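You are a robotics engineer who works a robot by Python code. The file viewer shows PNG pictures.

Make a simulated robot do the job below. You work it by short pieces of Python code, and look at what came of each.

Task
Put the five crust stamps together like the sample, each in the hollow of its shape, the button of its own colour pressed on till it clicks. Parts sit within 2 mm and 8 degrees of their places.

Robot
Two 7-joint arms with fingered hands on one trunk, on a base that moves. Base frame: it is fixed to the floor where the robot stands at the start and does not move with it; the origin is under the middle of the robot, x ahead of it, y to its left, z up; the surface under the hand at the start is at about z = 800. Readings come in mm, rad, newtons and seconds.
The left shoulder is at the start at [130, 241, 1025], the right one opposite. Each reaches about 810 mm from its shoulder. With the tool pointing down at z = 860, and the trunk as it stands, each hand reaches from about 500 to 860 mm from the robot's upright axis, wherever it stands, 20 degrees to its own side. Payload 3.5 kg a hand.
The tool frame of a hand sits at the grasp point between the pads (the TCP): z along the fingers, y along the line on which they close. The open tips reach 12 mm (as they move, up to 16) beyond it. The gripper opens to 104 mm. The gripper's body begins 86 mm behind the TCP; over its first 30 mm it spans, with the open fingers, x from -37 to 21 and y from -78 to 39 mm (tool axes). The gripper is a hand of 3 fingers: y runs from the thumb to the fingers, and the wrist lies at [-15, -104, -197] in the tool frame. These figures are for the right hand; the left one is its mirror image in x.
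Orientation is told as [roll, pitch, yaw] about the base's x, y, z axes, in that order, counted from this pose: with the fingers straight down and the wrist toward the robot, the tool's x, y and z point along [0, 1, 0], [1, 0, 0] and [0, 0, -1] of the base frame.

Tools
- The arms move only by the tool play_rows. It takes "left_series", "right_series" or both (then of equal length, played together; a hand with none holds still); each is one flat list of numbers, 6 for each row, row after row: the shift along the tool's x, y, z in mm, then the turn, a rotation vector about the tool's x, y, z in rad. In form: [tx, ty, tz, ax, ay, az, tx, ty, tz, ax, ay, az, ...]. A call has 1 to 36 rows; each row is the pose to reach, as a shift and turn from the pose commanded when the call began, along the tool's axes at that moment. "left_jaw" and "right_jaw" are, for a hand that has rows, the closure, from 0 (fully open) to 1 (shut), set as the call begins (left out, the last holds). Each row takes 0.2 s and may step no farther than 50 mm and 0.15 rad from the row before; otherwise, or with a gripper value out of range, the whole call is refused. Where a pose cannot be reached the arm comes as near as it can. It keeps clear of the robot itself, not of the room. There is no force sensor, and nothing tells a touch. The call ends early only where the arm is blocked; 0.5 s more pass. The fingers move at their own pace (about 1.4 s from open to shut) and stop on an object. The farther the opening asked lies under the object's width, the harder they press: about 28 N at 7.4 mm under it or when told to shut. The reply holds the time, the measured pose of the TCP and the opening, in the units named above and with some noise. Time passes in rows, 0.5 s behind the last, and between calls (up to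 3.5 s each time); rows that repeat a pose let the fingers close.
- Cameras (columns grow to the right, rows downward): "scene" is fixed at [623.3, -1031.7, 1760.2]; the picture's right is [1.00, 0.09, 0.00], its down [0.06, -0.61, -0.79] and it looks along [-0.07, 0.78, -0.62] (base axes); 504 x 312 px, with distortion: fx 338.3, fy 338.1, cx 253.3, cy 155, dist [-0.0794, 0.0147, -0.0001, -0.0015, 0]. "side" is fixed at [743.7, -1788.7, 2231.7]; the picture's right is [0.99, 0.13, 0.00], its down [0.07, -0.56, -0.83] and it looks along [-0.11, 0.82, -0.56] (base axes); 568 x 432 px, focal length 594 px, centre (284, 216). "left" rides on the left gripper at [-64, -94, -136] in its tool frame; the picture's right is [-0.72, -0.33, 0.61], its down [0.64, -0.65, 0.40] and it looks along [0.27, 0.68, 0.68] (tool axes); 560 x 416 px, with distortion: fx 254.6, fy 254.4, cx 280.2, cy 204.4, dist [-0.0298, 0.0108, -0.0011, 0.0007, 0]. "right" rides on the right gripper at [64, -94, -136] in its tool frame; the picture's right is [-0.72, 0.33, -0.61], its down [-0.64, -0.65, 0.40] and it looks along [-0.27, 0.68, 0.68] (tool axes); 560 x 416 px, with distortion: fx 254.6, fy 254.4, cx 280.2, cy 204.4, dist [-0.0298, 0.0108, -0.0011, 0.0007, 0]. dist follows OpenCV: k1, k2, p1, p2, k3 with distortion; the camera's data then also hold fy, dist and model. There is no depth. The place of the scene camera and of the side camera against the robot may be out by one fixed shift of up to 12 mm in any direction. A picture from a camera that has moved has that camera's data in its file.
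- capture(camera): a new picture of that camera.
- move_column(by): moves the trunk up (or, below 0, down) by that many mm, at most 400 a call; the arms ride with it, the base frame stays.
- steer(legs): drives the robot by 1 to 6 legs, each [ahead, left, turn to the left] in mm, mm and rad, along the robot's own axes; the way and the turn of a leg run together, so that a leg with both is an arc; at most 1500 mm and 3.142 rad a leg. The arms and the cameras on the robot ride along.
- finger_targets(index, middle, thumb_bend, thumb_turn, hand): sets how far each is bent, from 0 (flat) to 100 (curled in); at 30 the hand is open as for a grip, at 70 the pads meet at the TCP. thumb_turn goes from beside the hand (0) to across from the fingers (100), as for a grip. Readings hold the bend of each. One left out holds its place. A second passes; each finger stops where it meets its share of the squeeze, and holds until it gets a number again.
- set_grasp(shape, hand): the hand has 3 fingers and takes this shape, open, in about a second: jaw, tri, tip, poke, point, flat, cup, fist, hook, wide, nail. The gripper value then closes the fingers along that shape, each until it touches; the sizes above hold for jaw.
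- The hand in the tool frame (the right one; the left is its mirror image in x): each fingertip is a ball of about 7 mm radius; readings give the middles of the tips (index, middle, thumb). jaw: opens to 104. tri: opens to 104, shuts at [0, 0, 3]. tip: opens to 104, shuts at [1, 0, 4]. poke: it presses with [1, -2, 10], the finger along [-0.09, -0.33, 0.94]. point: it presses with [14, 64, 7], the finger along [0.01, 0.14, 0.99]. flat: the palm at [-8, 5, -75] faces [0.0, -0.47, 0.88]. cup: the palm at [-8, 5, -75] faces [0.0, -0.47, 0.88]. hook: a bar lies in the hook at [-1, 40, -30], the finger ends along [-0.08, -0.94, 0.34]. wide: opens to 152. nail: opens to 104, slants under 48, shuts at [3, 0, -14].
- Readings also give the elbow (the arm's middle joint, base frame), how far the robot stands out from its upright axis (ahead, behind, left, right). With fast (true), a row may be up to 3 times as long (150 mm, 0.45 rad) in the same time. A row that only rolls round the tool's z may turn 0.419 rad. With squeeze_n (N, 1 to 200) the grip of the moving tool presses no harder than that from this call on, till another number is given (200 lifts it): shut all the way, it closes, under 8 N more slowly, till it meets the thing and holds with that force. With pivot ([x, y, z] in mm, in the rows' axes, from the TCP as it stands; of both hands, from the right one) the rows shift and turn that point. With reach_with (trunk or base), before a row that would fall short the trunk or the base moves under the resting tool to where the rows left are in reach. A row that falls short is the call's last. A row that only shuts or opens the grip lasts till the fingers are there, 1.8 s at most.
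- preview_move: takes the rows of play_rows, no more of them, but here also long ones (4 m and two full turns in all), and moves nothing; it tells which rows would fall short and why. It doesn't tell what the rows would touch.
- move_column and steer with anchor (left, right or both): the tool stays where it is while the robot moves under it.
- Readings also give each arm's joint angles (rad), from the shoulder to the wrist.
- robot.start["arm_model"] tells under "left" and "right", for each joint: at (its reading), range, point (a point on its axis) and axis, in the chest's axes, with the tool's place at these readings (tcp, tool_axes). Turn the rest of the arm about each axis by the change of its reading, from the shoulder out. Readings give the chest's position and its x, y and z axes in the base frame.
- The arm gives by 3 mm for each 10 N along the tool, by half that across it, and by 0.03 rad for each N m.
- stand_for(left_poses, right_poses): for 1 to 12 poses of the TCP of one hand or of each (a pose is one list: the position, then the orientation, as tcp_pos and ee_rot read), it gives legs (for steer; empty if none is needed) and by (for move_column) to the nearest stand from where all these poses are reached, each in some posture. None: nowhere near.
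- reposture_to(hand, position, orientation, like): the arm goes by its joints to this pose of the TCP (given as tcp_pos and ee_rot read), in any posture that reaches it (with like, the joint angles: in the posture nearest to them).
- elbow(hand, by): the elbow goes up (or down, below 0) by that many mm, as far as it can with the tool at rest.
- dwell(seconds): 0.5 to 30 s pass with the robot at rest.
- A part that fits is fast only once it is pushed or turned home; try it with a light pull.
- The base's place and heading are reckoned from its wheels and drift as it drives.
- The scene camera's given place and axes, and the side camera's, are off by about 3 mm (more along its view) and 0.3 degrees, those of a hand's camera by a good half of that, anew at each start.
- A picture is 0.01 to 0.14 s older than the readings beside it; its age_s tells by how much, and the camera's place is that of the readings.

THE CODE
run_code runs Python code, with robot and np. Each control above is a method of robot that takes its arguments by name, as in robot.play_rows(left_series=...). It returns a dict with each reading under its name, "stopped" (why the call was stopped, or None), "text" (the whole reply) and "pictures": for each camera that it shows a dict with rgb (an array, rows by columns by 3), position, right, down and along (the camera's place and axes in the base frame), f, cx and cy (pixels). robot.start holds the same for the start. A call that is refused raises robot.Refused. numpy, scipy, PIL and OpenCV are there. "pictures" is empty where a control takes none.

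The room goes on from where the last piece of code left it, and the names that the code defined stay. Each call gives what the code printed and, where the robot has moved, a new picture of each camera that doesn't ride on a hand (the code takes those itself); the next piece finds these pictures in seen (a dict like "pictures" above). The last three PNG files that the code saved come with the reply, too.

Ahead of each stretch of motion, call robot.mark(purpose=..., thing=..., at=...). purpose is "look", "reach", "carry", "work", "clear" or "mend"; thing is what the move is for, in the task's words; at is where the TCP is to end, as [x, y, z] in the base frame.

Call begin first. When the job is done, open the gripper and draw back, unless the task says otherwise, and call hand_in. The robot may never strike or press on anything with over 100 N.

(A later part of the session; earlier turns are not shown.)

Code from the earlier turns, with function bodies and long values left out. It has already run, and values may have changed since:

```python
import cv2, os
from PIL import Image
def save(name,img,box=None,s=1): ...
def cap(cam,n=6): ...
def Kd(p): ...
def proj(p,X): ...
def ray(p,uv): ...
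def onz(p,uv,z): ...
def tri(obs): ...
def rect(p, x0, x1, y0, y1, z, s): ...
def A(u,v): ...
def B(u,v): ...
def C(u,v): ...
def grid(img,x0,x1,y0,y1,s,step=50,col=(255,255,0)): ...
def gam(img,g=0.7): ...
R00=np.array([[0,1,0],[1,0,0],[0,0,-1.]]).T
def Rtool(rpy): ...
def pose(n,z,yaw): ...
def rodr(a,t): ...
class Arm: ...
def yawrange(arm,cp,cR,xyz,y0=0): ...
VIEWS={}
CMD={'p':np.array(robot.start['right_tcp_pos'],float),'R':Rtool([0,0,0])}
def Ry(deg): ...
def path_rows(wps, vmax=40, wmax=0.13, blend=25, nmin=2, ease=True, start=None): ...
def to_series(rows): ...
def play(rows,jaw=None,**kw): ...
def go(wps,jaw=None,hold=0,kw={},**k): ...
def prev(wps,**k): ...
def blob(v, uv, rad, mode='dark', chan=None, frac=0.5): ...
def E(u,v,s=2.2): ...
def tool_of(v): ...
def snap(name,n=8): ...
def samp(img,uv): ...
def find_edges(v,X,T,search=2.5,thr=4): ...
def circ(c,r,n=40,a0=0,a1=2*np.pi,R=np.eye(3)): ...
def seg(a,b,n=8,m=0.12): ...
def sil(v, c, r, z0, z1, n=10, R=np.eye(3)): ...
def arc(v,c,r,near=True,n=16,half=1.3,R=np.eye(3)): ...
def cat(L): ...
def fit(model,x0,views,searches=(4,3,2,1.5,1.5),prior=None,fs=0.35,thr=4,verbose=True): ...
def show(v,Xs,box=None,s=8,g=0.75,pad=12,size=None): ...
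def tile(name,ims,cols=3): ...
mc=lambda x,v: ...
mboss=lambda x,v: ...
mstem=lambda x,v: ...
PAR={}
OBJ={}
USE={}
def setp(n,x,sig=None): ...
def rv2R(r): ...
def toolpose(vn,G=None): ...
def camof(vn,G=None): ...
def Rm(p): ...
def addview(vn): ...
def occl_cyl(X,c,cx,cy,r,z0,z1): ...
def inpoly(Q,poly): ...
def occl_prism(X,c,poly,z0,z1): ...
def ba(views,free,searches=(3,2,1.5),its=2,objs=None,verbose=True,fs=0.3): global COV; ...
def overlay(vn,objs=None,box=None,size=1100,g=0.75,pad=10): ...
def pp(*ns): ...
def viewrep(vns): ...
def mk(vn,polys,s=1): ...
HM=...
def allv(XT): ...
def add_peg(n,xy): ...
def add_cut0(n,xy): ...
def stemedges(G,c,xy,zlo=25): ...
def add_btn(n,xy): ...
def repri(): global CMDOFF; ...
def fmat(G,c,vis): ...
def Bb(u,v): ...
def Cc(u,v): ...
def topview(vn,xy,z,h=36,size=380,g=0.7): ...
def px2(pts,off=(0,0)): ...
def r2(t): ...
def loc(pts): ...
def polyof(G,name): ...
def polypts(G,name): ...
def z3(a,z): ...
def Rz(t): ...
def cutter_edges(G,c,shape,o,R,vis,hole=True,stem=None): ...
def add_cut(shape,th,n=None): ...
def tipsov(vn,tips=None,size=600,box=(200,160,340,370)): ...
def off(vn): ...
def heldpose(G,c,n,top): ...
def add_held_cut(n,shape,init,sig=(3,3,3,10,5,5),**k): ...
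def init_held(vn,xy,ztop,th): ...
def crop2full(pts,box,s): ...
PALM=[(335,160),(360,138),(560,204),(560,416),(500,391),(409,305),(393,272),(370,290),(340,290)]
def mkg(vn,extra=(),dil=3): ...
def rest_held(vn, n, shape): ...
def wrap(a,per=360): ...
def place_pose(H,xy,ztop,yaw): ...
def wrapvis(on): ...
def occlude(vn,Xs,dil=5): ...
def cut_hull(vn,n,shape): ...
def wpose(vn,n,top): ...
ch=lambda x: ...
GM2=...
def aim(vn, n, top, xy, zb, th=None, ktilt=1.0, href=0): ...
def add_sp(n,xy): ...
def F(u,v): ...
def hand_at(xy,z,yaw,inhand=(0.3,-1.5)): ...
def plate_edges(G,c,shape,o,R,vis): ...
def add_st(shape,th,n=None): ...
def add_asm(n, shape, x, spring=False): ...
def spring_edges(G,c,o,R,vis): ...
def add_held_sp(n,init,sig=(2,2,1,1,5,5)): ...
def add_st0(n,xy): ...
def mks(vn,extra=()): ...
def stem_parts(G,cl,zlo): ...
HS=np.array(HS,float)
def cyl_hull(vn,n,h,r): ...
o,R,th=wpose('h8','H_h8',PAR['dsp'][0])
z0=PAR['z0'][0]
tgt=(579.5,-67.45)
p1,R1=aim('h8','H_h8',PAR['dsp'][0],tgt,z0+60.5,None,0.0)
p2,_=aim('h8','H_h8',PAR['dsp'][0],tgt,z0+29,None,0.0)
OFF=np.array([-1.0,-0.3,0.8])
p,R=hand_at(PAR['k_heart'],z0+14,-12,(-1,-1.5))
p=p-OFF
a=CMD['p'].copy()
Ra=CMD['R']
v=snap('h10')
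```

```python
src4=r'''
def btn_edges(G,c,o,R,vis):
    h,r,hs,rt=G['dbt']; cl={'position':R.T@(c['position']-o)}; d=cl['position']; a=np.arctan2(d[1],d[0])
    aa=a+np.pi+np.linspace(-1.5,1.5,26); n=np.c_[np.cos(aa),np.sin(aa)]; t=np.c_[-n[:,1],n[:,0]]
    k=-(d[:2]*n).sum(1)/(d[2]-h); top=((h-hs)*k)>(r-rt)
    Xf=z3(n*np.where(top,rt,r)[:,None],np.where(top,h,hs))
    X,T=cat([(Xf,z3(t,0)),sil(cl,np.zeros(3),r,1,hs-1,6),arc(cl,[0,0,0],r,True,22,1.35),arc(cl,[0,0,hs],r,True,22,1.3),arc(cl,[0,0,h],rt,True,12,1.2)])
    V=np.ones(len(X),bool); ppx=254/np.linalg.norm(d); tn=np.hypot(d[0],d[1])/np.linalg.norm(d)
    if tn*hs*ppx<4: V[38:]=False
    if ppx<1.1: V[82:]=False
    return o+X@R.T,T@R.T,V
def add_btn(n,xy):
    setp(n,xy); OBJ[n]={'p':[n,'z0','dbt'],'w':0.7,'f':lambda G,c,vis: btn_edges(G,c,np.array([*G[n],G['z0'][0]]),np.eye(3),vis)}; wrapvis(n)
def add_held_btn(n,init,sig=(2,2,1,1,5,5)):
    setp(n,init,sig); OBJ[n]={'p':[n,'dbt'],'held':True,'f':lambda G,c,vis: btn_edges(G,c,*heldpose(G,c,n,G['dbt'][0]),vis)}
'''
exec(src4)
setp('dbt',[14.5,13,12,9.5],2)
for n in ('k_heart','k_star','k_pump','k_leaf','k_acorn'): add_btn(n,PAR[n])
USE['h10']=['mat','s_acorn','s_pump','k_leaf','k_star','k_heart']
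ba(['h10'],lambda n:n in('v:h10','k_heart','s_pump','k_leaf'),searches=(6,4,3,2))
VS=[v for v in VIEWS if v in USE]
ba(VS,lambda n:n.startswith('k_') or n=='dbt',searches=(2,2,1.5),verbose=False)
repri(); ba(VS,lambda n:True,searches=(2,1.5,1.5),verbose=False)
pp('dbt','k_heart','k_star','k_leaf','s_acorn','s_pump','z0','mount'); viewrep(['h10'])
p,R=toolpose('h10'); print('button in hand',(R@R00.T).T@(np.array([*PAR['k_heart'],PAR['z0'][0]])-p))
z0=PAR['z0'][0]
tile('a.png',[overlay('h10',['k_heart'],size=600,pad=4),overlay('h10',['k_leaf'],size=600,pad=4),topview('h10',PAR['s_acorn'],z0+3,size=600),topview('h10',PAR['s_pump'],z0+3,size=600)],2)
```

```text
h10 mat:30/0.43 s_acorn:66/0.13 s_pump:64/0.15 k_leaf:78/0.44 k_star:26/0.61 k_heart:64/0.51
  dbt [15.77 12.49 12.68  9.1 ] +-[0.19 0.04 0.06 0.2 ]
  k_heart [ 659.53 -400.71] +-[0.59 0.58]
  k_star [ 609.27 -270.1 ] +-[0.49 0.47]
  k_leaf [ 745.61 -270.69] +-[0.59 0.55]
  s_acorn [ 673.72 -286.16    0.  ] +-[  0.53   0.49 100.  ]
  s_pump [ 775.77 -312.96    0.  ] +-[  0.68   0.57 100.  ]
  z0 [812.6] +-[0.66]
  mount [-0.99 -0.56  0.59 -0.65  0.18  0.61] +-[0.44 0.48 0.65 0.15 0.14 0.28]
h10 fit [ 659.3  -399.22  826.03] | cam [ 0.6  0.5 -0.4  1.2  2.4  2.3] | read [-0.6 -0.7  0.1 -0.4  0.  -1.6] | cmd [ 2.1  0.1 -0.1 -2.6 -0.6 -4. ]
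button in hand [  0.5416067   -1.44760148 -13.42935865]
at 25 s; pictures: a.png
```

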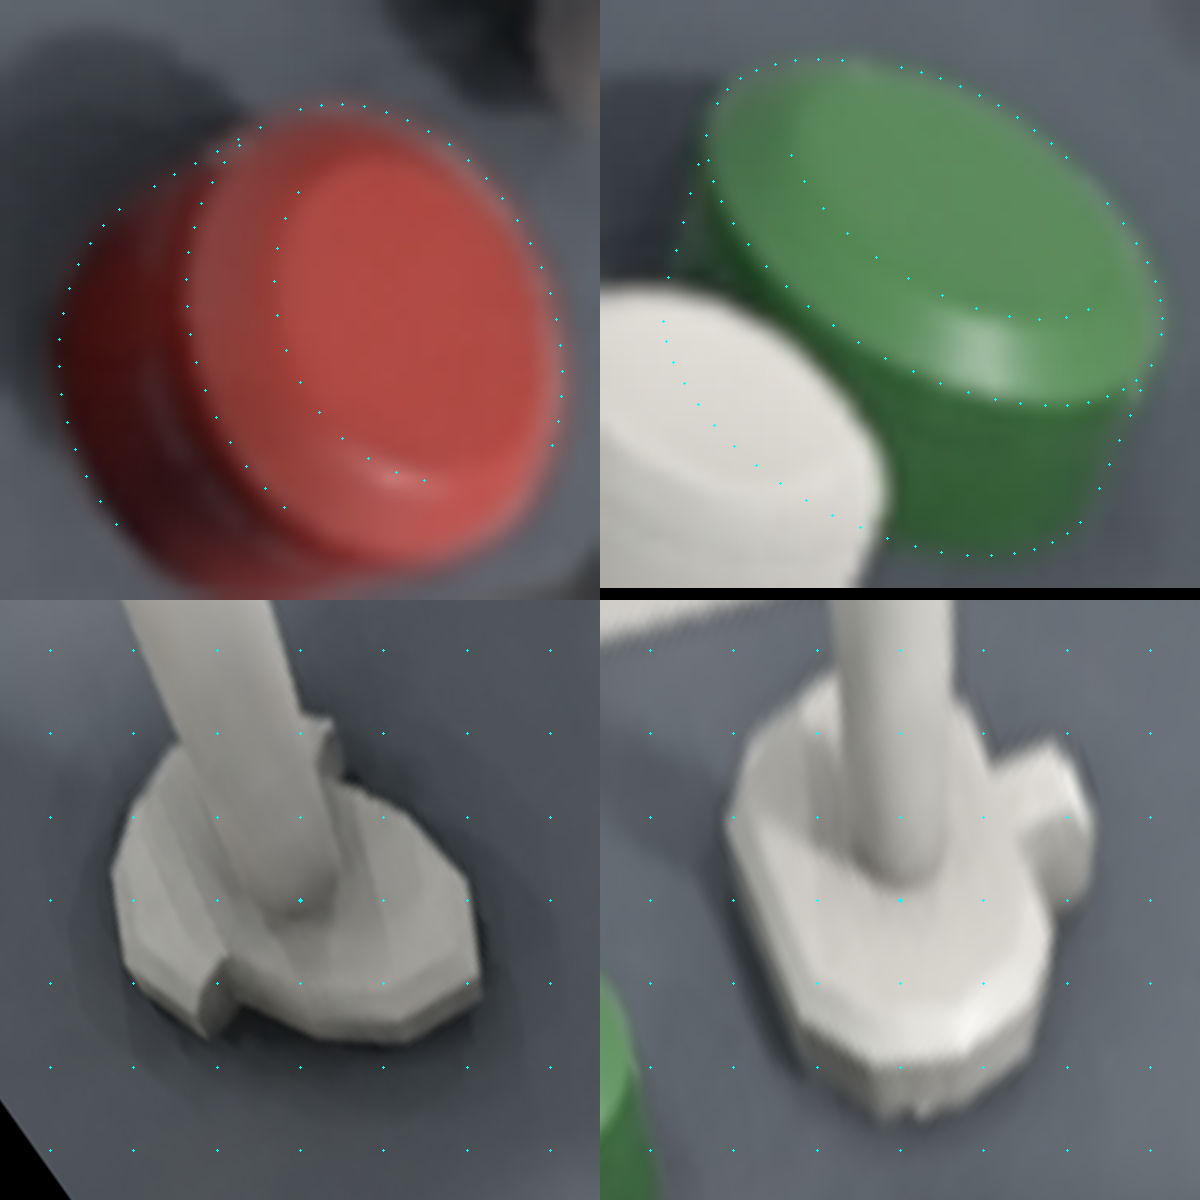

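```python
def btn_edges(G,c,o,R,vis):
    h,r,hs,rt,rb=G['dbt']; cl={'position':R.T@(c['position']-o)}; d=cl['position']; a=np.arctan2(d[1],d[0])
    aa=a+np.pi+np.linspace(-1.5,1.5,26); n=np.c_[np.cos(aa),np.sin(aa)]; t=np.c_[-n[:,1],n[:,0]]
    k=-(d[:2]*n).sum(1)/(d[2]-h); top=((h-hs)*k)>(r-rt)
    Xf=z3(n*np.where(top,rt,r)[:,None],np.where(top,h,hs))
    X,T=cat([(Xf,z3(t,0)),sil(cl,np.zeros(3),rb,1,hs-6,6),arc(cl,[0,0,0],rb,True,22,1.35),arc(cl,[0,0,hs],r,True,22,1.3),arc(cl,[0,0,h],rt,True,12,1.2)])
    V=np.ones(len(X),bool); ppx=254/np.linalg.norm(d); tn=np.hypot(d[0],d[1])/np.linalg.norm(d)
    if tn*hs*ppx<4: V[38:]=False
    if tn<0.45: V[26:38]=False
    if ppx<1.1: V[82:]=False
    return o+X@R.T,T@R.T,V
setp('dbt',[*PAR['dbt'],12.2],2)
m=np.zeros((416,560),np.uint8)
HO=[(586,480),(620,425),(680,370),(790,305),(1232,450),(1232,915),(1100,860),(900,670),(865,590),(690,705),(600,707),(520,665),(528,622),(575,608),(640,592),(655,535),(625,527),(620,500),(595,502)]
mk('h10',[HO],2.2); VIEWS['h10']['mask']=cv2.erode(VIEWS['h10']['mask'].astype(np.uint8),np.ones((3,3),np.uint8))>0
ba(VS,lambda n:n.startswith('k_') or n=='dbt',searches=(1.5,1.5),verbose=False); pp('dbt','k_heart')
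a=CMD['p']+[0.8,0,-0.9]
play([(a,CMD['R'])],jaw=1.0,squeeze_n=20)
v=snap('h11'); v['contact']=True; addview('h11')
save('a.png',gam(v['rgb'],0.7),(200,200,330,320),8)
```

```text
dbt [15.93 12.54 12.75  8.92 12.32] +-[0.16 0.04 0.08 0.22 0.06]
  k_heart [ 659.45 -400.66] +-[0.13 0.13]
t 25.4 rows 1 stop None tcp [ 661.  -400.6  824.5] err [-1.2 -1.5 -0.5] [0.004 0.002 0.005] gap 34.4 tips [[6.2, 24.6, 4.2], [-9.8, 21.6, 4.0], [0.3, -25.0, 3.0]]
h11 cam in tool(reading) [  66.45  -94.83 -135.77] cam in tool(cmd) [  63.81  -95.61 -135.72] rot(cmd) [0.0031 0.0023 0.0064]
at 26 s; pictures: scene, side, a.png
```

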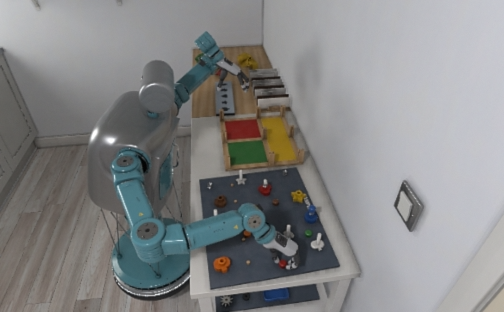

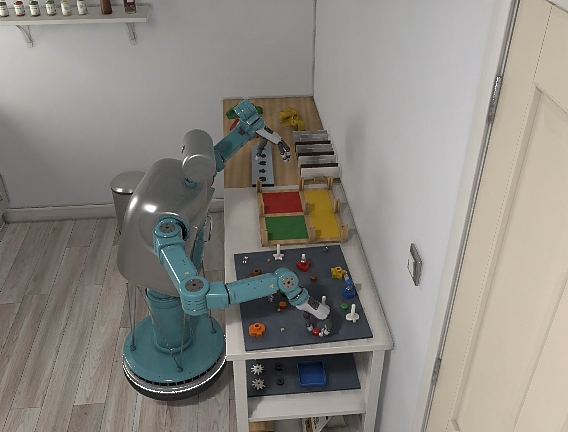

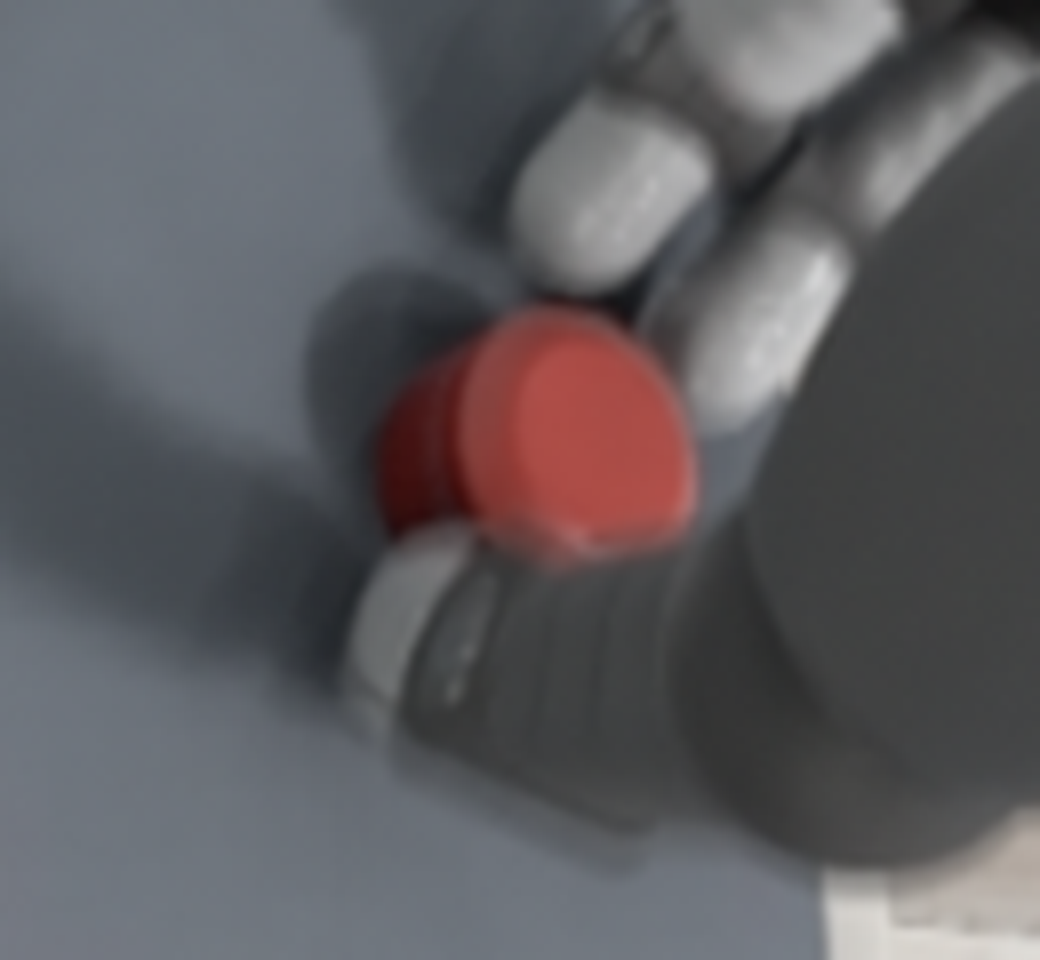

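```python
v=snap('h11'); v['contact']=True; addview('h11'); mkg('h11',[GM2],dil=1)
add_btn('k_heartg',PAR['k_heart'])
USE['h11']=['mat','s_acorn','s_pump','k_star','k_heartg']
ba(['h11'],lambda n:n in('v:h11','k_heartg'),searches=(4,3,2,1.5)); pp('k_heartg'); viewrep(['h11'])
HB=np.array(init_held('h11',PAR['k_heartg'],PAR['z0'][0]+PAR['dbt'][0],0)); print(HB)
add_held_btn('H_h11',HB); USE['h11'].append('H_h11'); ba(['h11'],lambda n:n=='H_h11',objs=['H_h11']); USE['h11'].pop(); pp('H_h11')
Image.fromarray(overlay('h11',['k_heartg'],size=900,pad=25)).save('a.png')
```

```text
h11 cam in tool(reading) [  66.45  -94.85 -135.82] cam in tool(cmd) [  63.81  -95.62 -135.77] rot(cmd) [0.0032 0.0022 0.0063]
h11 mat:32/0.14 s_acorn:65/0.05 s_pump:65/0.14 k_star:18/0.53 k_heartg:33/0.21
  k_heartg [ 660.76 -401.14] +-[0.38 0.21]
h11 fit [ 660.78 -398.99  825.31] | cam [-0.   1.  -0.9 -1.5  1.1  0.9] | read [ 0.2 -1.6 -0.8 -1.1  1.2 -0. ] | cmd [ 1.4 -0.1 -0.3 -4.7 -1.1 -5.5]
[ 0.40482313 -2.09543291  3.22766298 11.6856378   0.          0.        ]
h11 H_h11:34/0.11
  H_h11 [ 0.11 -2.14  3.17 11.69  1.34 -0.19] +-[0.68 0.38 0.93 1.   1.41 2.1 ]
at 26 s; pictures: a.png
```

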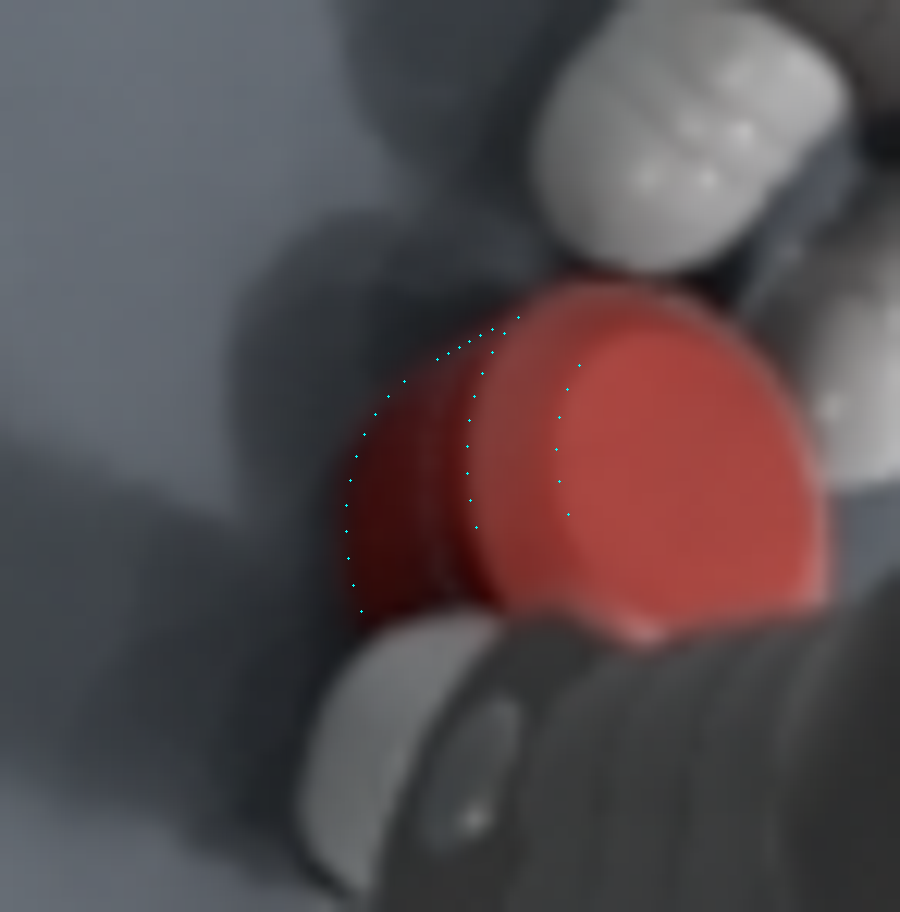

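```python
play([(CMD['p'],CMD['R'])],jaw=1.0,squeeze_n=20)
VIEWS.pop('h11'); 
v=snap('h11'); v['contact']=True; addview('h11')
def automask(vn,shape,extra=()):
    # fingers near the held thing: grey pixels inside the finger zone; the thing's own colour stays
    pass
save('a.png',gam(v['rgb'],0.7),(200,200,330,320),8)
```

```text
t 26.4 rows 1 stop None tcp [ 661.4 -400.8  825.3] err [-0.8 -1.7  0.3] [0.004 0.002 0.005] gap 19.6 tips [[5.4, 15.2, 4.4], [-10.9, 15.6, 3.7], [0.1, -18.8, 3.7]]
h11 cam in tool(reading) [  65.64  -94.78 -136.12] cam in tool(cmd) [  62.9   -95.12 -136.87] rot(cmd) [0.0042 0.003  0.0032]
at 26 s; pictures: scene, side, a.png
```

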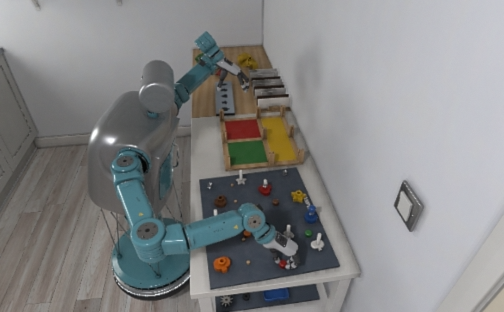

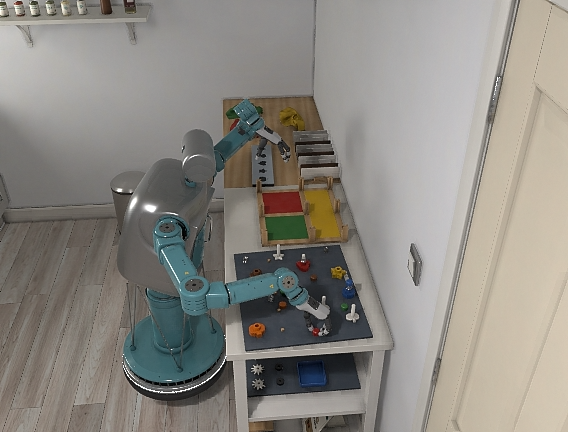

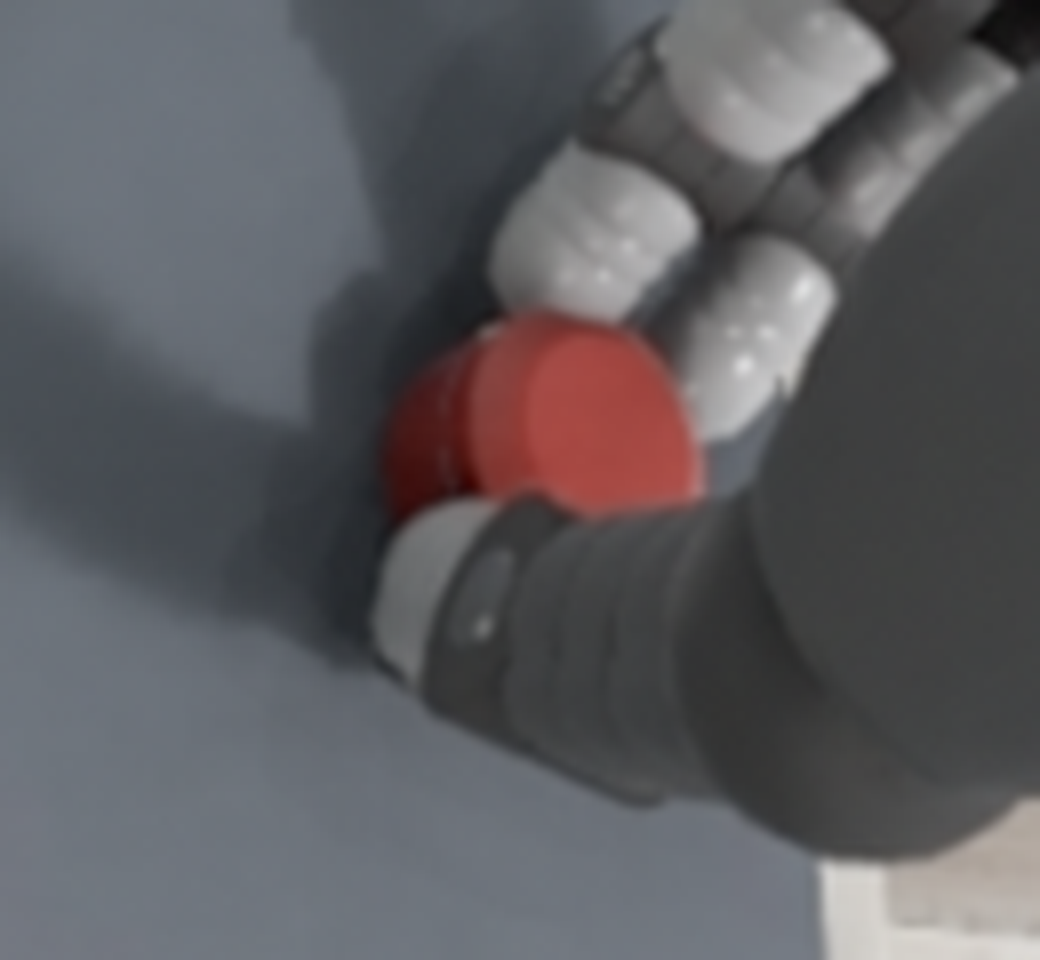

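```python
BM=crop2full([(365,600),(390,510),(440,470),(530,462),(570,485),(600,492),(740,470),(780,385),(850,270),(1040,60),(1040,800),(880,865),(650,810),(420,710)],(200,200),8)
FING=crop2full([(485,270),(500,215),(570,140),(590,80),(680,0),(700,-100),(1100,-400),(1100,100),(850,270),(790,385),(740,435),(700,445),(670,380),(620,325),(520,320)],(200,200),8)
def pmask(polys,dil=1):
    m=np.zeros((416,560),np.uint8)
    for p in polys: cv2.fillPoly(m,[np.round(np.array(p)).astype(np.int32)],1)
    return cv2.dilate(m,np.ones((dil,dil),np.uint8))>0
def mkb(vn): VIEWS[vn]['mask']=pmask([PALM,BM])
def addfing(vn): VIEWS[vn]['mask2']=VIEWS[vn].get('mask2',np.zeros((416,560),bool))|pmask([FING],5)
mkb('h11'); addfing('h11'); VIEWS['h11']['nomask']=['k_heartg']
ba(['h11'],lambda n:n in('v:h11','k_heartg'),searches=(3,2,1.5)); pp('k_heartg'); viewrep(['h11'])
HB=np.array(init_held('h11',PAR['k_heartg'],PAR['z0'][0]+PAR['dbt'][0],0)); print(HB)
add_held_btn('H_h11',HB); USE['h11'].append('H_h11'); ba(['h11'],lambda n:n=='H_h11',objs=['H_h11']); USE['h11'].pop(); pp('H_h11')
Image.fromarray(overlay('h11',['k_heartg'],size=700,pad=15)).save('b.png')
z0=PAR['z0'][0]; OFF=np.array([-1.3,-0.6,0.8])
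p,R=place_pose(HB,(579.5,-67.45),z0+PAR['dst'][0]+4+PAR['dbt'][0],-10); print(p)
robot.mark(purpose='carry',thing='red button onto the heart stamp',at=[float(p[0]),float(p[1]),872.])
a=CMD['p'].copy()
go([(a+[0,0,80],CMD['R']),(np.r_[(p-OFF)[:2],906],R),(p-OFF,R)],vmax=42,blend=14)
v=snap('h12'); addview('h12'); mkb('h12')
save('a.png',gam(v['rgb'],0.7),(180,200,330,340),8)
```

```text
h11 mat:31/0.14 s_acorn:64/0.08 s_pump:61/0.11 k_star:17/0.54 k_heartg:50/0.45
  k_heartg [ 660.29 -401.83] +-[0.26 0.26]
h11 fit [ 660.71 -399.12  825.51] | cam [-0.   0.  -0.2 -0.3  1.8 -2.1] | read [ 0.7 -1.7 -0.2 -1.   1.1  0.2] | cmd [ 1.4  0.  -0.5 -4.5 -1.2 -5.3]
[ 0.1273301  -2.72468056  3.03144287 11.69755493  0.          0.        ]
h11 H_h11:49/0.18
  H_h11 [ 0.26 -2.83  2.91 11.7   2.16  0.5 ] +-[0.7  0.39 0.89 1.   1.05 1.42]
[579.84774014 -64.74460282 888.86281557]
t 29.6 rows 13 stop None tcp [578.6 -64.5 887.7] err [-2.5 -0.4 -0.4] [0.002 0.002 0.002] gap 17.6 tips [[5.8, 13.9, 4.4], [-11.6, 14.8, 4.1], [-0.2, -17.4, 2.9]]
h12 cam in tool(reading) [  65.24  -93.24 -136.08] cam in tool(cmd) [  64.03  -95.52 -136.04] rot(cmd) [ 0.0034  0.0044 -0.0004]
at 30 s; pictures: scene, side, b.png, a.png
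```

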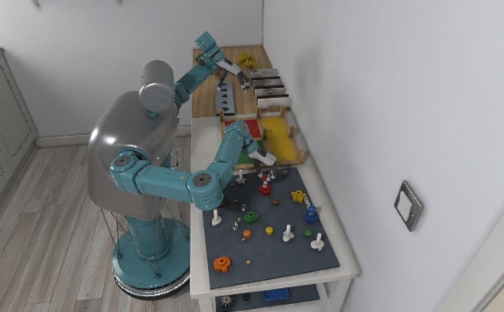

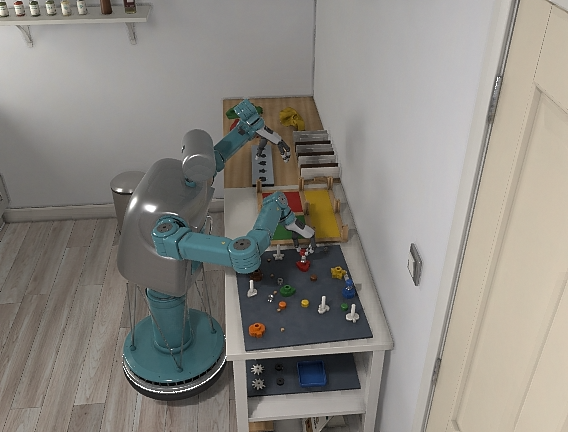

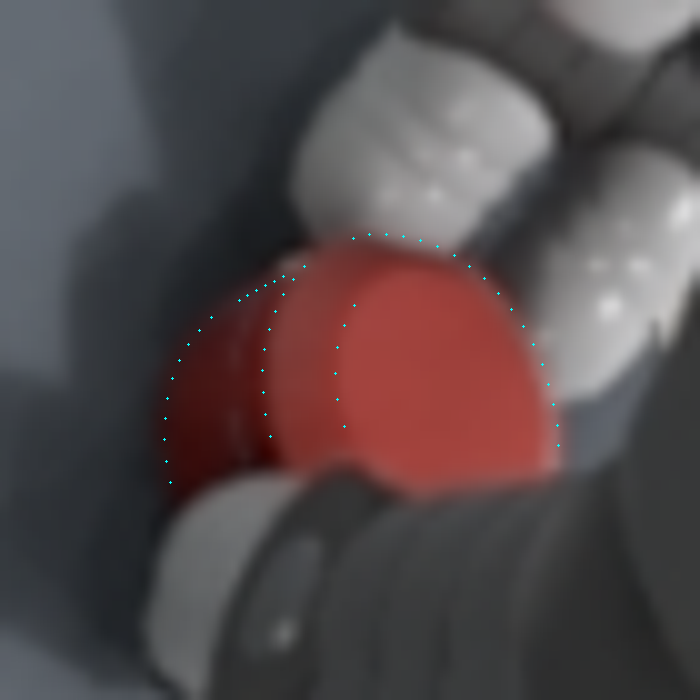

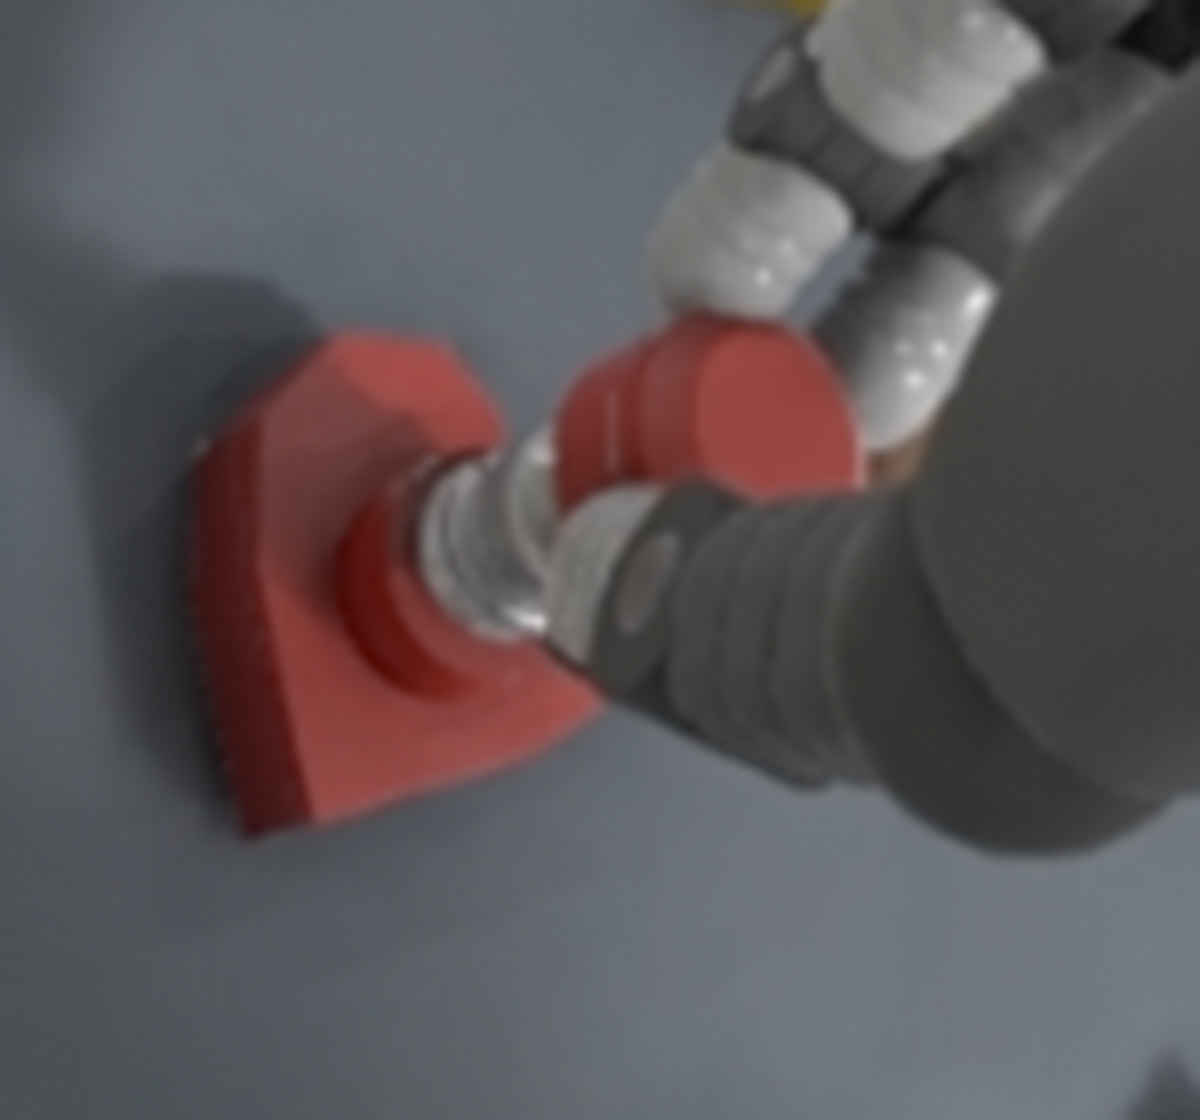

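```python
add_asm('a_heart2','heart',PAR['a_heart'],spring=True)
add_held_btn('H_h12',HB,sig=(1,1,0.5,1,3,3)); occlude('h12',cyl_hull('h12','H_h12',PAR['dbt'][0],12.6)); addfing('h12')
USE['h12']=['mat','a_heart2','b_leaf','b_star','k_star','k_pump','s_star','sp1','sp3','H_h12']
ba(['h12'],lambda n:n in('v:h12','H_h12','a_heart2'),searches=(4,3,2,1.5))
VS=[v for v in VIEWS if v in USE]; repri(); ba(VS,lambda n:True,searches=(1.5,1.5),verbose=False)
pp('H_h12','a_heart2','a_heart','a_heart_t','s_heart','z0','mount','dbt','dst'); viewrep(['h12'])
o,R,th=wpose('h12','H_h12',PAR['dbt'][0]); print('bottom',o,'top',o+R[:,2]*16)
setp('sample',[757,-200,22,46.5],[5,5,3,4])
def fsam(G,c,vis):
    x,y,r,zb=G['sample']; z=G['z0'][0]; H,hs,rh,rc=G['dcut']
    A=cat([arc(c,[x,y,z],r,True,26,1.3),arc(c,[x,y,z+hs],r,True,26,1.9),arc(c,[x,y,z+H],rc,True,12,1.2)]); Bt=btn_edges(G,c,np.array([x,y,z+zb]),np.eye(3),vis)
    return np.r_[A[0],Bt[0]],np.r_[A[1],Bt[1]],np.r_[np.ones(len(A[0]),bool),Bt[2]]
OBJ['sample']={'p':['sample','z0'],'f':fsam}; USE['R0'].append('sample'); ba(['R0'],lambda n:n=='sample',objs=['sample'],searches=(4,3,2,1.5)); pp('sample')
tile('a.png',[overlay('h12',['H_h12','a_heart2'],size=750,pad=4),overlay('R0',['sample'],size=550,pad=4)])
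```

```text
h12 mat:33/0.08 a_heart2:72/0.11 b_leaf:132/0.11 b_star:106/0.10 k_star:82/0.13 k_pump:82/0.12 s_star:38/0.10 sp1:76/0.10 sp3:60/0.16 H_h12:50/0.26
  H_h12 [ 0.57 -3.17  3.09 11.7   1.84  1.46] +-[0.54 0.43 0.46 1.   0.99 1.44]
  a_heart2 [579.85 -67.68 170.62] +-[0.45 0.43 0.64]
  a_heart [578.96 -67.94 171.2 ] +-[0.45 0.42 0.46]
  a_heart_t [0.34 0.45] +-[0.26 0.25]
  s_heart [578.95 -67.33 170.26] +-[0.46 0.42 0.53]
  z0 [812.49] +-[0.61]
  mount [-0.93 -0.79  0.45 -0.69  0.13  0.62] +-[0.41 0.45 0.59 0.14 0.13 0.25]
  dbt [16.01 12.52 12.82  8.87 12.34] +-[0.14 0.04 0.1  0.15 0.06]
  dst [59.48  6.05] +-[0.15 0.02]
h12 fit [578.97 -63.45 887.92] | cam [ 0.1  0.  -0.4 -0.1  1.3 -1.2] | read [-0.4 -1.1 -0.2 -1.2 -1.5  0.7] | cmd [ 2.2 -0.7  0.1 -3.5 -3.1 -0.8]
bottom [578.62855996 -66.04689648 874.99788856] top [578.99027014 -66.68058947 890.98124237]
R0 sample:139/0.24
  sample [ 761.23 -200.98   25.21   44.43] +-[0.6  0.21 0.57 0.71]
at 30 s; pictures: a.png
```

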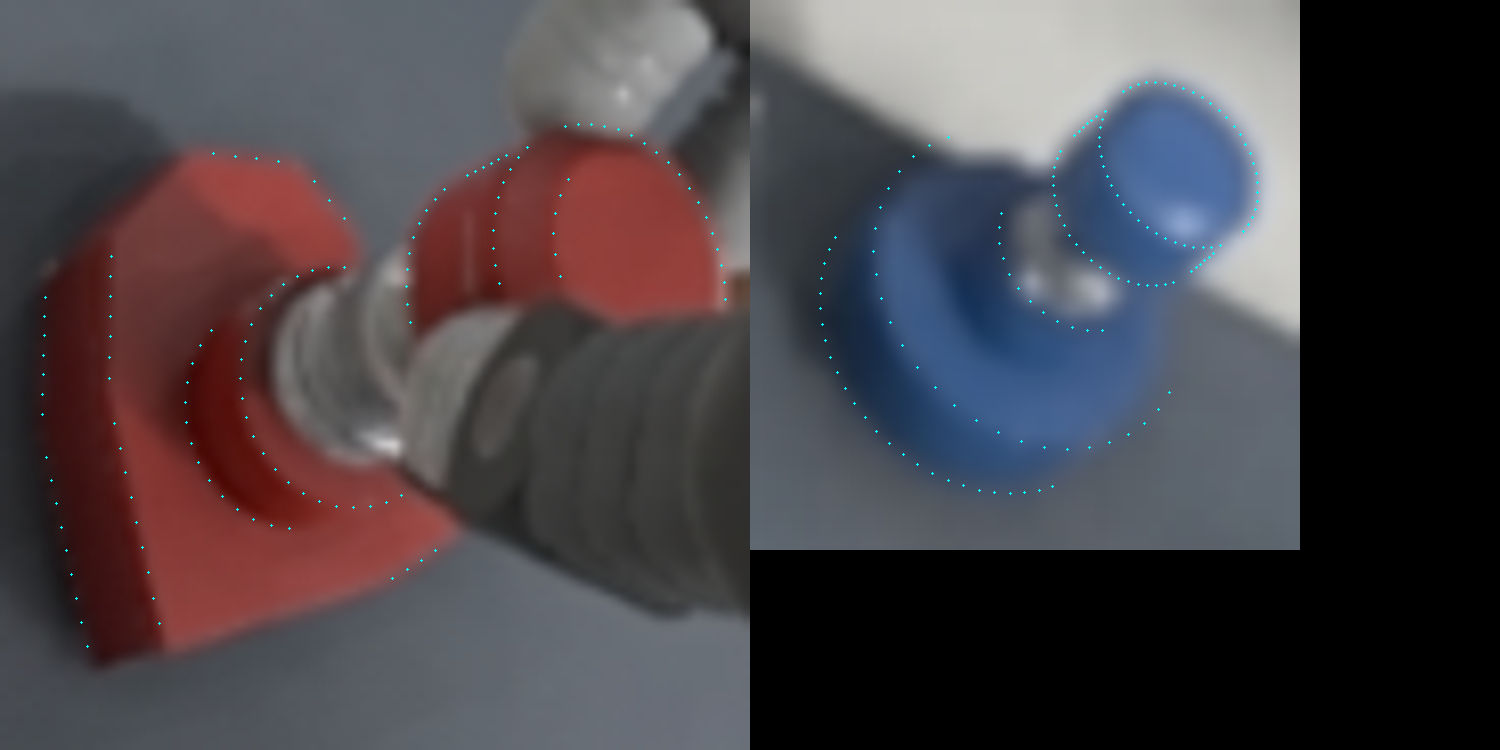

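```python
setp('sample',[758.5,-200,22.5,47.5],[5,5,1,4]); ba(['R0'],lambda n:n=='sample',objs=['sample'],searches=(1.5,1.5,1.2)); pp('sample')
z0=PAR['z0'][0]; tgt=(580.0,-67.5)
p1,R1=aim('h12','H_h12',PAR['dbt'][0],tgt,z0+61,None,0.0,9)
p2,_=aim('h12','H_h12',PAR['dbt'][0],tgt,z0+49,None,0.0,9)
robot.mark(purpose='work',thing='press the red button on the heart stamp',at=[float(p2[0]),float(p2[1]),868.])
play([(p1,R1)]+[(p1+(p2-p1)*u,R1) for u in (0.25,0.6,1)])
def look_btn(vn,prevH,asm,objs,base=None):
    v=snap(vn); v['contact']=True; addview(vn); mkb(vn); n='H_'+vn
    add_held_btn(n,prevH,sig=(1,1,1,1,3,3)); occlude(vn,cyl_hull(vn,n,PAR['dbt'][0],12.6)); addfing(vn)
    a2=asm[0]+'_'+vn; add_asm(a2,asm[1],PAR[asm[0]],spring=True)
    USE[vn]=objs+[a2,n]
    ba([vn],lambda k:k in('v:'+vn,n,a2),searches=(4,3,2,1.5)); pp(n,a2); viewrep([vn])
    o,R,th=wpose(vn,n,PAR['dbt'][0]); print('button bottom',o,'height over mat %.2f'%(o[2]-PAR['z0'][0]),'top',o+R[:,2]*16)
    Image.fromarray(overlay(vn,[n,a2],size=900,pad=8)).save('a.png'); return n,a2
BG=['mat','b_leaf','b_star','k_star','k_pump','s_star','sp1','sp3']
look_btn('h13',PAR['H_h12'],('a_heart2','heart'),BG)
```

```text
R0 sample:129/0.16
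  sample [ 758.32 -200.41   22.85   47.53] +-[0.61 0.21 0.45 0.72]
t 30.8 rows 4 stop None tcp [580.3 -65.  876.8] err [-2.   0.2  2.2] [-0.002  0.001  0.004] gap 17.8 tips [[5.8, 13.9, 4.4], [-11.6, 14.8, 4.1], [-0.2, -17.4, 2.9]]
h13 cam in tool(reading) [  64.75  -93.16 -135.64] cam in tool(cmd) [  64.58  -95.28 -137.84] rot(cmd) [-0.0019  0.0016  0.0035]
h13 mat:33/0.11 b_leaf:133/0.12 b_star:102/0.09 k_star:82/0.08 k_pump:76/0.08 s_star:31/0.08 sp1:75/0.11 sp3:50/0.17 a_heart2_h13:67/0.14 H_h13:51/0.30
  H_h13 [ 0.69 -3.27  3.17 11.7   1.5   1.24] +-[0.56 0.34 0.72 1.   0.92 1.32]
  a_heart2_h13 [579.83 -67.63 170.83] +-[0.13 0.13 0.57]
h13 fit [580.54 -64.64 876.19] | cam [ 0.7  0.2  0.2 -0.9  0.5  1.4] | read [-0.2 -0.4  0.6 -0.9  0.2  1.5] | cmd [ 1.8 -0.6 -1.6  0.9 -1.2 -2.1]
button bottom [580.37509831 -67.51658164 863.36402827] height over mat 50.88 top [580.66142928 -67.97506625 879.35489462]
at 31 s; pictures: scene, side, a.png
```

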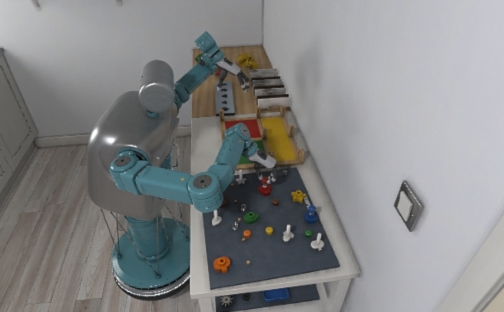

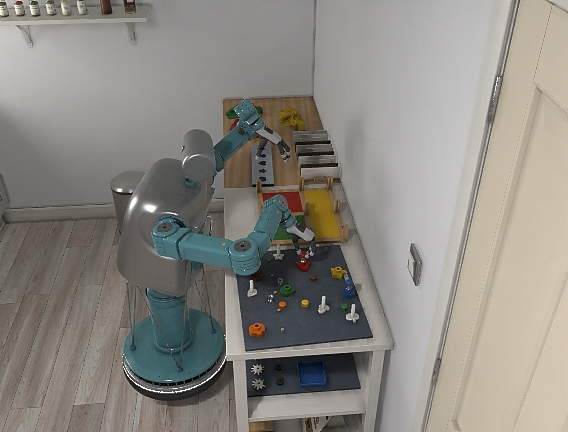

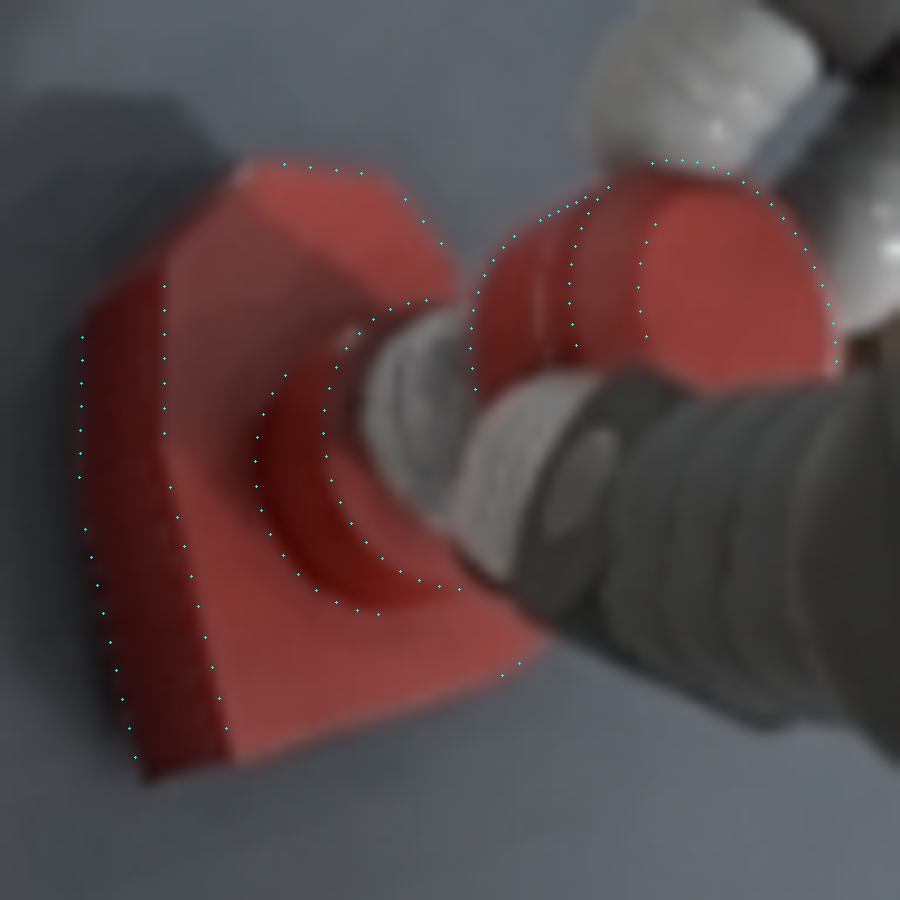

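```python
a=CMD['p'].copy(); R=CMD['R']
play([(a+[-0.2,0,-d],R) for d in (3,6,8.5,8.5)])
look_btn('h14',PAR['H_h13'],('a_heart2','heart'),BG)
```

```text
t 31.9 rows 4 stop None tcp [580.7 -65.2 874.4] err [-1.4  0.   8.3] [-0.    -0.006  0.001] gap 17.8 tips [[5.8, 13.4, 2.7], [-9.7, 13.0, 3.0], [-0.2, -17.4, 2.9]]
h14 cam in tool(reading) [  65.79  -95.3  -135.91] cam in tool(cmd) [  65.39  -97.55 -143.74] rot(cmd) [-0.001  -0.0041  0.0029]
h14 mat:31/0.07 b_leaf:134/0.10 b_star:101/0.13 k_star:82/0.11 k_pump:68/0.10 s_star:30/0.07 sp1:75/0.11 sp3:47/0.13 a_heart2_h14:70/0.14 H_h14:51/0.20
  H_h14 [ 0.86 -3.72  3.52 11.7   1.4   0.42] +-[0.54 0.34 0.7  1.   0.9  1.33]
  a_heart2_h14 [579.89 -67.61 171.06] +-[0.13 0.13 0.57]
h14 fit [580.72 -64.92 873.98] | cam [-1.1  1.8  0.2 -0.4  0.7  1.2] | read [-0.  -0.3  0.4  0.5 -1.3 -1.1] | cmd [ 1.4 -0.3 -7.9  0.5  4.8 -1.7]
button bottom [580.94446796 -68.3331288  861.50580122] height over mat 49.02 top [580.91729686 -68.72878505 877.5008854 ]
at 32 s; pictures: scene, side, a.png
```

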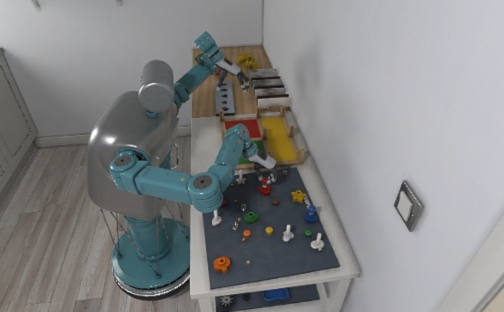

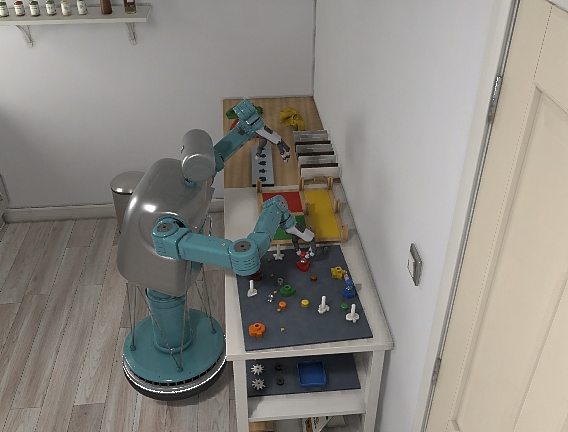

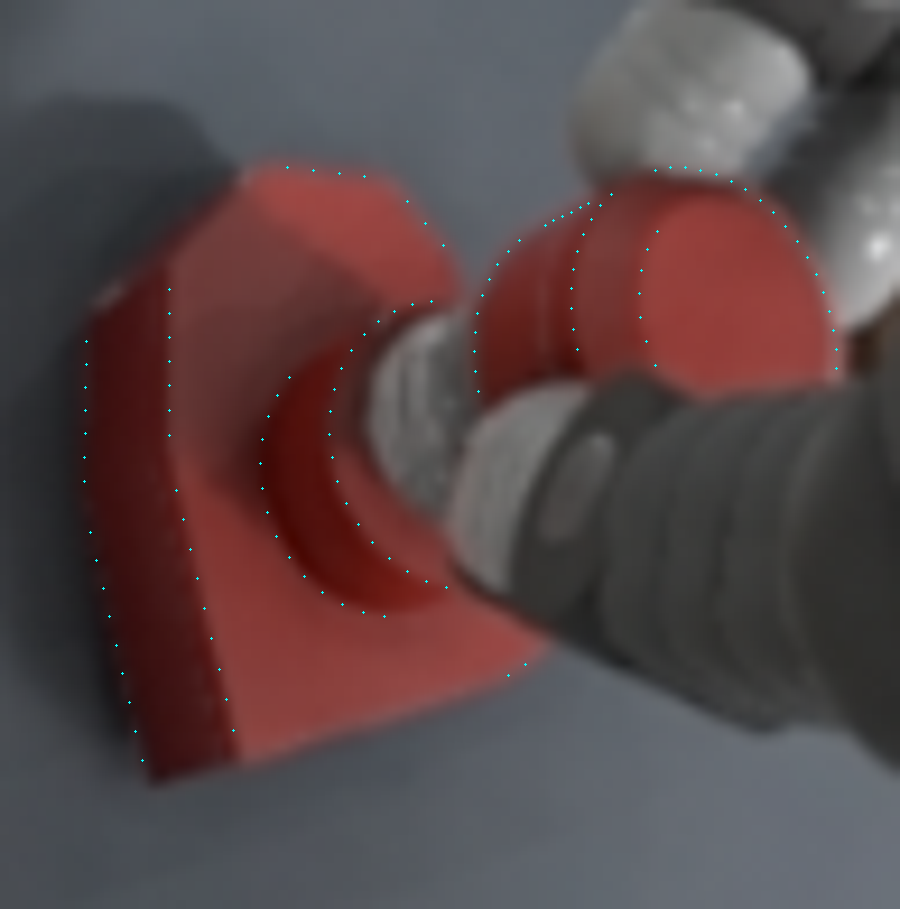

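```python
a=CMD['p'].copy(); R=CMD['R']
play([(a+[0,0,-d],R) for d in (0,2,4,5.5,5.5)],jaw=1.0,squeeze_n=200)
def along_height(vn,n,xy):
    # height of the button's rim if its axis is the stem's
    o,R,th=wpose(vn,n,PAR['dbt'][0]); m=o+R[:,2]*10; c=camof(vn)['position']; d=m-c
    t=((np.array(xy)-c[:2])@d[:2])/(d[:2]@d[:2]); q=c+d*t
    print('rim height on the stem axis %.2f'%(q[2]-10-PAR['z0'][0]),'across',np.round(q[:2]-xy,2))
n,a2=look_btn('h15',PAR['H_h14'],('a_heart2','heart'),BG)
for vn in ('h13','h14','h15'): along_height(vn,'H_'+vn,PAR['a_heart2_'+vn][:2]+[0.15,0.2])
```

```text
t 33.0 rows 5 stop None tcp [581.  -65.  867.5] err [-1.1  0.2  6.9] [-0.002 -0.006  0.003] gap 15.7 tips [[7.3, 6.9, 1.3], [-11.9, 16.4, 3.6], [-0.9, -13.9, 1.7]]
h15 cam in tool(reading) [  64.89  -94.01 -136.13] cam in tool(cmd) [  64.83  -96.13 -142.44] rot(cmd) [-0.0001 -0.0046  0.0037]
h15 mat:31/0.09 b_leaf:144/0.13 b_star:95/0.12 k_star:82/0.13 k_pump:68/0.15 s_star:30/0.08 sp1:76/0.13 sp3:45/0.18 a_heart2_h15:59/0.16 H_h15:20/0.64
  H_h15 [ 0.97 -4.81  4.05 11.7   1.78  0.79] +-[0.64 0.42 0.79 1.   1.91 2.35]
  a_heart2_h15 [579.74 -71.71 170.35] +-[0.12 0.14 0.6 ]
h15 fit [580.07 -64.3  867.2 ] | cam [ 1.   0.5  0.2  2.2 -1.1  0.1] | read [ 0.9 -0.7  0.3  0.3 -2.3 -1. ] | cmd [ 2.  -0.9 -6.6  2.3  3.5 -3.6]
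button bottom [580.11803039 -68.70989795 855.25968813] height over mat 42.77 top [580.1943683  -69.19884392 871.25203331]
rim height on the stem axis 51.66 across [0.1 0.1]
rim height on the stem axis 50.72 across [-0.15 -0.15]
rim height on the stem axis 40.94 across [1.39 1.39]
at 33 s; pictures: scene, side, a.png
```

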